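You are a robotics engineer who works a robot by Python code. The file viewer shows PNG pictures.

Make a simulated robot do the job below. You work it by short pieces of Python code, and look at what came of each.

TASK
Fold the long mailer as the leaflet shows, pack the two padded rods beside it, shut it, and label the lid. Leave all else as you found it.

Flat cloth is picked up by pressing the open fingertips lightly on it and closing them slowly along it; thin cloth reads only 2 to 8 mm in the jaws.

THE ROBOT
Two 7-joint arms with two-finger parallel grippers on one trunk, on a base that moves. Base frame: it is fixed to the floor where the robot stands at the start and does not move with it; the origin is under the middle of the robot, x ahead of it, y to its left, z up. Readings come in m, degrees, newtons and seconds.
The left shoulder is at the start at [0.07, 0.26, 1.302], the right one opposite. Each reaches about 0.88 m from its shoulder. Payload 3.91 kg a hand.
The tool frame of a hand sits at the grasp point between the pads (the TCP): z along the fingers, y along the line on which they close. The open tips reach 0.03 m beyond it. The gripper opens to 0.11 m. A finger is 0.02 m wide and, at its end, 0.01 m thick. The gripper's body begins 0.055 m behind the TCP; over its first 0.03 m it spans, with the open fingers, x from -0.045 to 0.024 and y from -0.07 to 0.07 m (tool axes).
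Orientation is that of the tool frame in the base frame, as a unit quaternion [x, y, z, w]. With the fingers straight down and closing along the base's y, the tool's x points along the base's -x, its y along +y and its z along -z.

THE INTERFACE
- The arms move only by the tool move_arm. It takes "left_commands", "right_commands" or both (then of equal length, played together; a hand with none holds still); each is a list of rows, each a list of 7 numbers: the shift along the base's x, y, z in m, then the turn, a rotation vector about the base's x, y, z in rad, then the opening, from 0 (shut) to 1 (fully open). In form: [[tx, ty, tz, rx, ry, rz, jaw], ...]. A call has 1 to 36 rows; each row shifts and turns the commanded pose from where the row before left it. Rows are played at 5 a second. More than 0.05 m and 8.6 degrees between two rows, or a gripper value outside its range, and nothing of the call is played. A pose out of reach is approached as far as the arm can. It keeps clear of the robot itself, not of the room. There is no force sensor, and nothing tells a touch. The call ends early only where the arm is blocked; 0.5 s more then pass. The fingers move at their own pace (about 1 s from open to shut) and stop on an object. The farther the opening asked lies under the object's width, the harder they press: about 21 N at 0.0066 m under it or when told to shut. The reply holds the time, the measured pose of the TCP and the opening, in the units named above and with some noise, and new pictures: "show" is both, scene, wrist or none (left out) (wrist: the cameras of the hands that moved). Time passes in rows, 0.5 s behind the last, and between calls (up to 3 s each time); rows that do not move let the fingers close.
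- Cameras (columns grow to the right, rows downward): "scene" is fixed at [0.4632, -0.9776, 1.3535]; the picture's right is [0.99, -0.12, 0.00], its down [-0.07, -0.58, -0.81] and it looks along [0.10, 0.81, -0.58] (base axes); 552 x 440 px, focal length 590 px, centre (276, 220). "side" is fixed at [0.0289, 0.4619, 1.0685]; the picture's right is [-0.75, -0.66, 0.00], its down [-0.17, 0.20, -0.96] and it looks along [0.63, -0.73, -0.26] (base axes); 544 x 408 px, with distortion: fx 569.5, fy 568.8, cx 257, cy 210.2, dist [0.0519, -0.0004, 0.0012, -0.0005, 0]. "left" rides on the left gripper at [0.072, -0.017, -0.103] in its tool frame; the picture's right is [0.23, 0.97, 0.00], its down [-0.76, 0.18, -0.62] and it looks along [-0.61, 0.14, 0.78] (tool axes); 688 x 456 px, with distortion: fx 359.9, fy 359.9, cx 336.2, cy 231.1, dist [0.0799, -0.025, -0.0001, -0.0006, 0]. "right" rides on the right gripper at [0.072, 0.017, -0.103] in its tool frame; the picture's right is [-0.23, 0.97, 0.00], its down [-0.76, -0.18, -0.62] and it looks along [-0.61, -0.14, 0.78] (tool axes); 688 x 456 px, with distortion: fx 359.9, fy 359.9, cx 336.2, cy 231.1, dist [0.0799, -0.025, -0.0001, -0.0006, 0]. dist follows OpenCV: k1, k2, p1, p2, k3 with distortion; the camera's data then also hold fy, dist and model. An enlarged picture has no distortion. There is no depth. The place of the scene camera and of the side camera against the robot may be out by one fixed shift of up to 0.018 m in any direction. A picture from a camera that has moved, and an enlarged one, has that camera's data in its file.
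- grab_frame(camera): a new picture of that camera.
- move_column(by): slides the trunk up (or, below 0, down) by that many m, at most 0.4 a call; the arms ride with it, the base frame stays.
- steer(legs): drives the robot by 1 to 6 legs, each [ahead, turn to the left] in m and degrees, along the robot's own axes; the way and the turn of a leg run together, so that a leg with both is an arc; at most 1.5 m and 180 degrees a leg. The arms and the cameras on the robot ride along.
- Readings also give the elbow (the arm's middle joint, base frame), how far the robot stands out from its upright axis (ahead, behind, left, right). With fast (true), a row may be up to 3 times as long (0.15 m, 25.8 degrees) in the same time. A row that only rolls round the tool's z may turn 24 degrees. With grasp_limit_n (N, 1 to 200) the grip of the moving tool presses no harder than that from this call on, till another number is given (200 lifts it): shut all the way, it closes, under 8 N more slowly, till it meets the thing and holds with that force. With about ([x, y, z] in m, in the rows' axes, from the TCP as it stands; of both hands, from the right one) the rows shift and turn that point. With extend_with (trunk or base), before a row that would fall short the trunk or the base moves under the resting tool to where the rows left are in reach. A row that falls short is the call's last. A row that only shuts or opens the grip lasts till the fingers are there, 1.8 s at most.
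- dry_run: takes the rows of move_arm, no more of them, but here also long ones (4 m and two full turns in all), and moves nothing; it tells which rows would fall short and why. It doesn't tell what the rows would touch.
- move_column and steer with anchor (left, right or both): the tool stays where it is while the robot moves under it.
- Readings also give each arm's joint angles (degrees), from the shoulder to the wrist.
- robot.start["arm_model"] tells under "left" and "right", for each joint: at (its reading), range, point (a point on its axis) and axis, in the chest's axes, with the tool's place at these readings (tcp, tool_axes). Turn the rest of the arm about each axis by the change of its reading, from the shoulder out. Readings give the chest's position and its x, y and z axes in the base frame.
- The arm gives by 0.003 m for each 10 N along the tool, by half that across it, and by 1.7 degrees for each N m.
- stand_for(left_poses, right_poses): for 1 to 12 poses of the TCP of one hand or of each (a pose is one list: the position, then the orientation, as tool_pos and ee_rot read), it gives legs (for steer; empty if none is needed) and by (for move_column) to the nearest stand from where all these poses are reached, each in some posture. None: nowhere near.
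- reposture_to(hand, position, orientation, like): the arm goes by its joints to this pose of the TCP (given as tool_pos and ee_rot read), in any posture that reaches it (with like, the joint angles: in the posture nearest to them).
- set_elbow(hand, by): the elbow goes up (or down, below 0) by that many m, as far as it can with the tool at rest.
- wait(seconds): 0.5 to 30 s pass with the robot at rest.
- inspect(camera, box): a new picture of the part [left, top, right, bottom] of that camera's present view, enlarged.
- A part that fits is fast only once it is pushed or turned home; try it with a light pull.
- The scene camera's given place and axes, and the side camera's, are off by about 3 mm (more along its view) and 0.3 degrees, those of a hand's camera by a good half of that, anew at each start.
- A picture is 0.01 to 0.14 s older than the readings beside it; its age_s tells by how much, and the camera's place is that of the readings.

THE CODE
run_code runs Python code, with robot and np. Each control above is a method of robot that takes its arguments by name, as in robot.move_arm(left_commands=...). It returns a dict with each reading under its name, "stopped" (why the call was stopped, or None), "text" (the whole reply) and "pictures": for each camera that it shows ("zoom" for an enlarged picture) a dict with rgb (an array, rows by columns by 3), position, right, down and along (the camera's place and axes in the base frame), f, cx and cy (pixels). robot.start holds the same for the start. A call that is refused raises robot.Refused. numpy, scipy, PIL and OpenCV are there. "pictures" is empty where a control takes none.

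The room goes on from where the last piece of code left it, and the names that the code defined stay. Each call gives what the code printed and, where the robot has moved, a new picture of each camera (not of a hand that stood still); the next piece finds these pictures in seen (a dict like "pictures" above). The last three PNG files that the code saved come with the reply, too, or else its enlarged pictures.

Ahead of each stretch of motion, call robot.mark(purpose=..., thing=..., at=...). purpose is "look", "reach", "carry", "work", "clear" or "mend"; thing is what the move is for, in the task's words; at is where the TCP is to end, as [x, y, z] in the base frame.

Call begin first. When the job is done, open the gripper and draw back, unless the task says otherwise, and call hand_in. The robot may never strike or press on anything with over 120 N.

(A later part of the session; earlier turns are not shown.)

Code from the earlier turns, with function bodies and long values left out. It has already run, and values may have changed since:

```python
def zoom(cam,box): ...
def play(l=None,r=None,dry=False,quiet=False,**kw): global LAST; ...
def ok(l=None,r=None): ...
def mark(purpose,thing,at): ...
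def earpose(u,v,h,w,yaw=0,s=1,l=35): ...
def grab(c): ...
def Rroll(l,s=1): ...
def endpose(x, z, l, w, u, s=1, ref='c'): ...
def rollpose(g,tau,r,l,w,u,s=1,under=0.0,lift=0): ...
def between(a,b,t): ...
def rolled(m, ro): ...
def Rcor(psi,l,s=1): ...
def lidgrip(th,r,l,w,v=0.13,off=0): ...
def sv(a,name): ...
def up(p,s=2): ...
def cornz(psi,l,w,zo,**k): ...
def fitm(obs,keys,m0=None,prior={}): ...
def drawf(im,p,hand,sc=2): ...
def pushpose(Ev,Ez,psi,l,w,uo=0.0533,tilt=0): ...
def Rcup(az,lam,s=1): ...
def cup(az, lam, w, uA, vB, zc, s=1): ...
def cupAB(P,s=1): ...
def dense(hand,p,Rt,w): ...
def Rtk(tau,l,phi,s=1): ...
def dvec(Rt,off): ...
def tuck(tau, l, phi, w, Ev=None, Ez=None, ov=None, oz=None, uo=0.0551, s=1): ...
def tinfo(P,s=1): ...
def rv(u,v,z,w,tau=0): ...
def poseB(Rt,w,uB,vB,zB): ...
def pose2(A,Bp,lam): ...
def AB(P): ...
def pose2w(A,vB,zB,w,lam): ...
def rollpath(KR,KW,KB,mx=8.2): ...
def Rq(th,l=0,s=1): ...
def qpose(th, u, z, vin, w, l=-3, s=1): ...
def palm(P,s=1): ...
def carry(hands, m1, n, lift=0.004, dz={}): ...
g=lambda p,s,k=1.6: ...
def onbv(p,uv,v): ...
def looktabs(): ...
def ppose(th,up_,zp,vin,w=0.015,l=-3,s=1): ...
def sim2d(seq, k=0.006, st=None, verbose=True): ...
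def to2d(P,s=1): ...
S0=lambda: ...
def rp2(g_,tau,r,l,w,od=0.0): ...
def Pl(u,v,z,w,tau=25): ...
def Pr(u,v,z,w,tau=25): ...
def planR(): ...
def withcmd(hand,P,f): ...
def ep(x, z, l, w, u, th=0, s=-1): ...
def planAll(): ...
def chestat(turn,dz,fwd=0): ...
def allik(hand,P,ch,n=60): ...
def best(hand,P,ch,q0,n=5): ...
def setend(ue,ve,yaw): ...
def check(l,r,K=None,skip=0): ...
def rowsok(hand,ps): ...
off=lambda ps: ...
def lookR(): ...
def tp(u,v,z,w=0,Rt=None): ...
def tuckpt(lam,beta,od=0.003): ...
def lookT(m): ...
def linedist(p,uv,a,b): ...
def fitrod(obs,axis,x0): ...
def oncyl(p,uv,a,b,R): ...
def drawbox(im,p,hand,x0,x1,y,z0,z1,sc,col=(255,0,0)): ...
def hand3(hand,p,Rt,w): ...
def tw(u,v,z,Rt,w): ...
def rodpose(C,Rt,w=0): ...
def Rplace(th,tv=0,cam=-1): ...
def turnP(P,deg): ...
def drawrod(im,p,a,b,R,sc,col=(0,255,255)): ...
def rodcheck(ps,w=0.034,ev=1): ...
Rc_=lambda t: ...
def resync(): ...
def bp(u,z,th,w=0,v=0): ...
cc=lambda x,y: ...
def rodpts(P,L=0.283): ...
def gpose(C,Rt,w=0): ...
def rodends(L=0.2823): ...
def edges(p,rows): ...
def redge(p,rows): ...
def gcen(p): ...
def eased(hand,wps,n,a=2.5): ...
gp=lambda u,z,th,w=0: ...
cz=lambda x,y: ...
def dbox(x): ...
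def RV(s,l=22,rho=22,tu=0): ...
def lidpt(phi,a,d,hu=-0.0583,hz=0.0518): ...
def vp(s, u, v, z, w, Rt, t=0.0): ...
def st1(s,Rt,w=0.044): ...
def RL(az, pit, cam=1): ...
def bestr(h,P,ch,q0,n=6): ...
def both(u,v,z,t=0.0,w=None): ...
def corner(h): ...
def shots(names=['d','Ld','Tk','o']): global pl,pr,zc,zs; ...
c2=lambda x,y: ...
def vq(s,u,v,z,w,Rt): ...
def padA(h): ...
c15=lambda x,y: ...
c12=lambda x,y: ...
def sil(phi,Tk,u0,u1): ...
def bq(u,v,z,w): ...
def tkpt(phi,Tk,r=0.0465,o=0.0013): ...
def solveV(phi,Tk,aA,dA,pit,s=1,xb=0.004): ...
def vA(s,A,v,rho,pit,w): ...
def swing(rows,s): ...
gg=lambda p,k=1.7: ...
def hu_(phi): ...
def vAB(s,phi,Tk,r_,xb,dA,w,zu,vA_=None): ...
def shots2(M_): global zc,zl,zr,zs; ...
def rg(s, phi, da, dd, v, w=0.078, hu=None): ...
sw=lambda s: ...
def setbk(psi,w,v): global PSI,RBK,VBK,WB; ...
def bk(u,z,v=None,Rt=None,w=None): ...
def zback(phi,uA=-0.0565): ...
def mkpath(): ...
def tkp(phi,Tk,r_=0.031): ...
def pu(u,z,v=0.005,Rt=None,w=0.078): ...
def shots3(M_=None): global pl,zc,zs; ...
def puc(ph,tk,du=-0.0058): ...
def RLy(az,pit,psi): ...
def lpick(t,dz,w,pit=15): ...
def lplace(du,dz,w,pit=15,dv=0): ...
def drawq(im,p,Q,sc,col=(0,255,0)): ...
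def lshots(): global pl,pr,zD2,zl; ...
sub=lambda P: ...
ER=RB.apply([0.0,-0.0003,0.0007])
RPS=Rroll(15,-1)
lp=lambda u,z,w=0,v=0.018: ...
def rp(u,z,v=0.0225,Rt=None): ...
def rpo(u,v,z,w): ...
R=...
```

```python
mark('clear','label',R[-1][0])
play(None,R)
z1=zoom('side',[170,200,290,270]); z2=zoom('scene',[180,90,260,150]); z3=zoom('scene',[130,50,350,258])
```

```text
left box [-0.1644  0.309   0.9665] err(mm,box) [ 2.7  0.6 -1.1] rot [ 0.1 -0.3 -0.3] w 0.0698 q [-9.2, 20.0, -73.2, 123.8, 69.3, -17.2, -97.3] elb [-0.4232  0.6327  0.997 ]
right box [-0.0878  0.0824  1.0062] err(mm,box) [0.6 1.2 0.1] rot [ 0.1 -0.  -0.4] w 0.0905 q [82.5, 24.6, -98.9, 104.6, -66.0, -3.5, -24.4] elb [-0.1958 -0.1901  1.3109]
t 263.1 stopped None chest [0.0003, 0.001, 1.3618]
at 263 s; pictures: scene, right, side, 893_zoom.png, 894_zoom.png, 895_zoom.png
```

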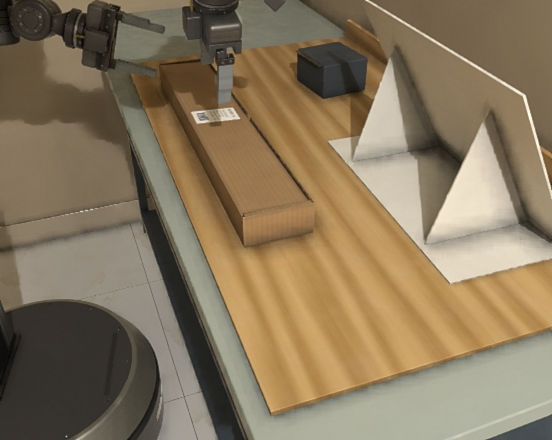

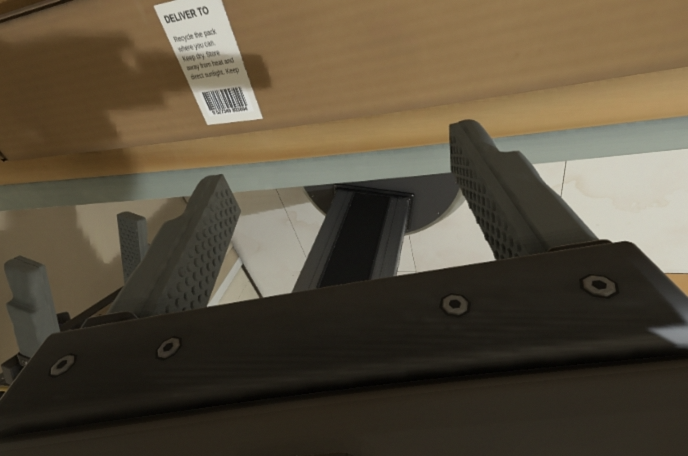

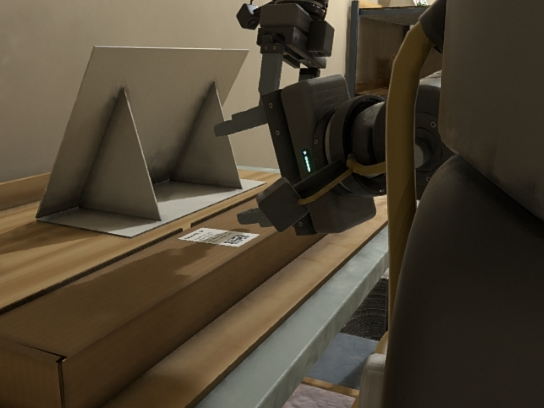

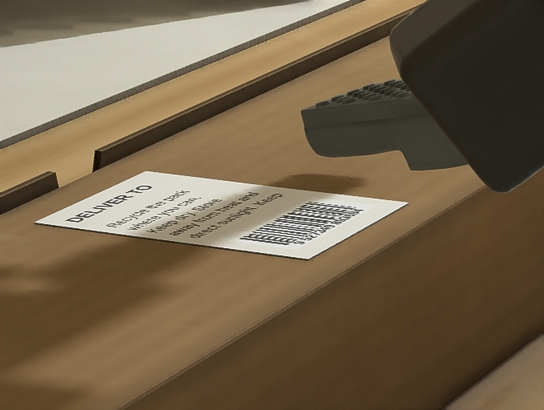

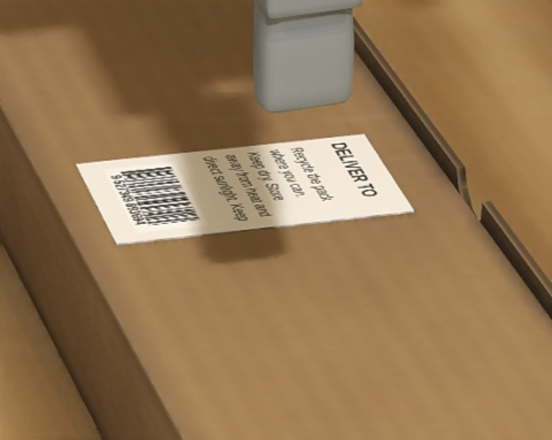

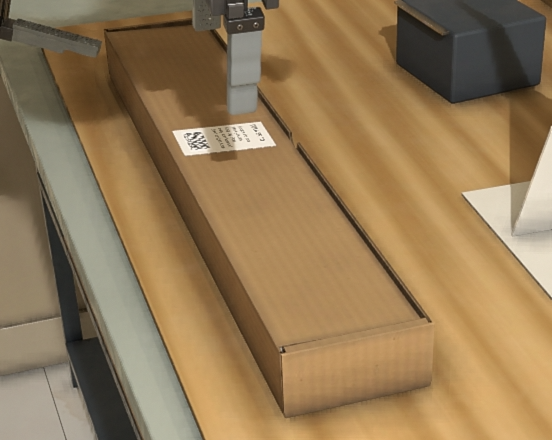

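```python
z1=zoom('side',[205,220,265,260]); z2=zoom('scene',[225,170,335,258]); z3=zoom('side',[0,280,150,408])
```

```text
at 263 s; pictures: 897_zoom.png, 898_zoom.png, 899_zoom.png
```

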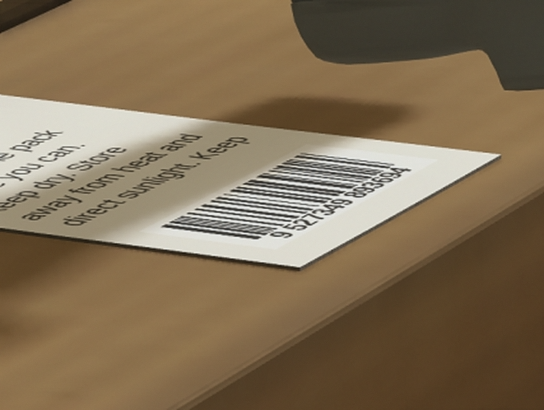

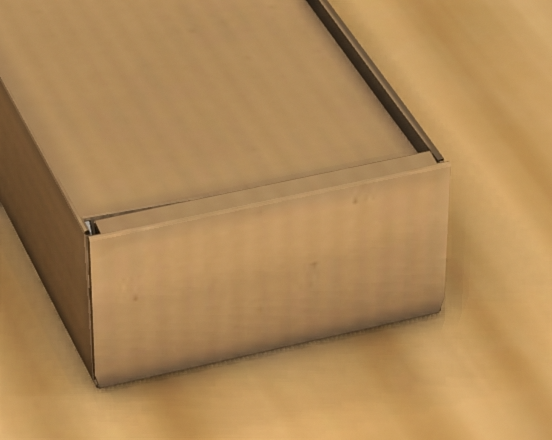

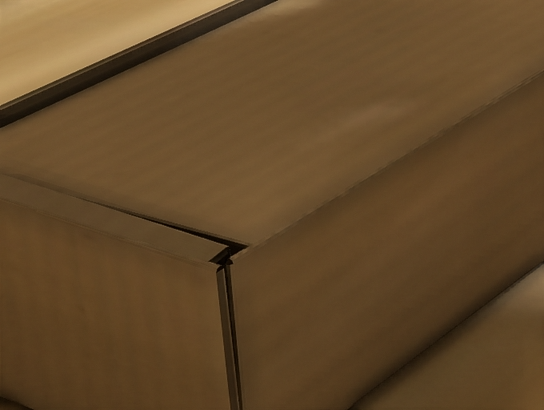

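Request:
hand_in()

```text
Handed in.
```

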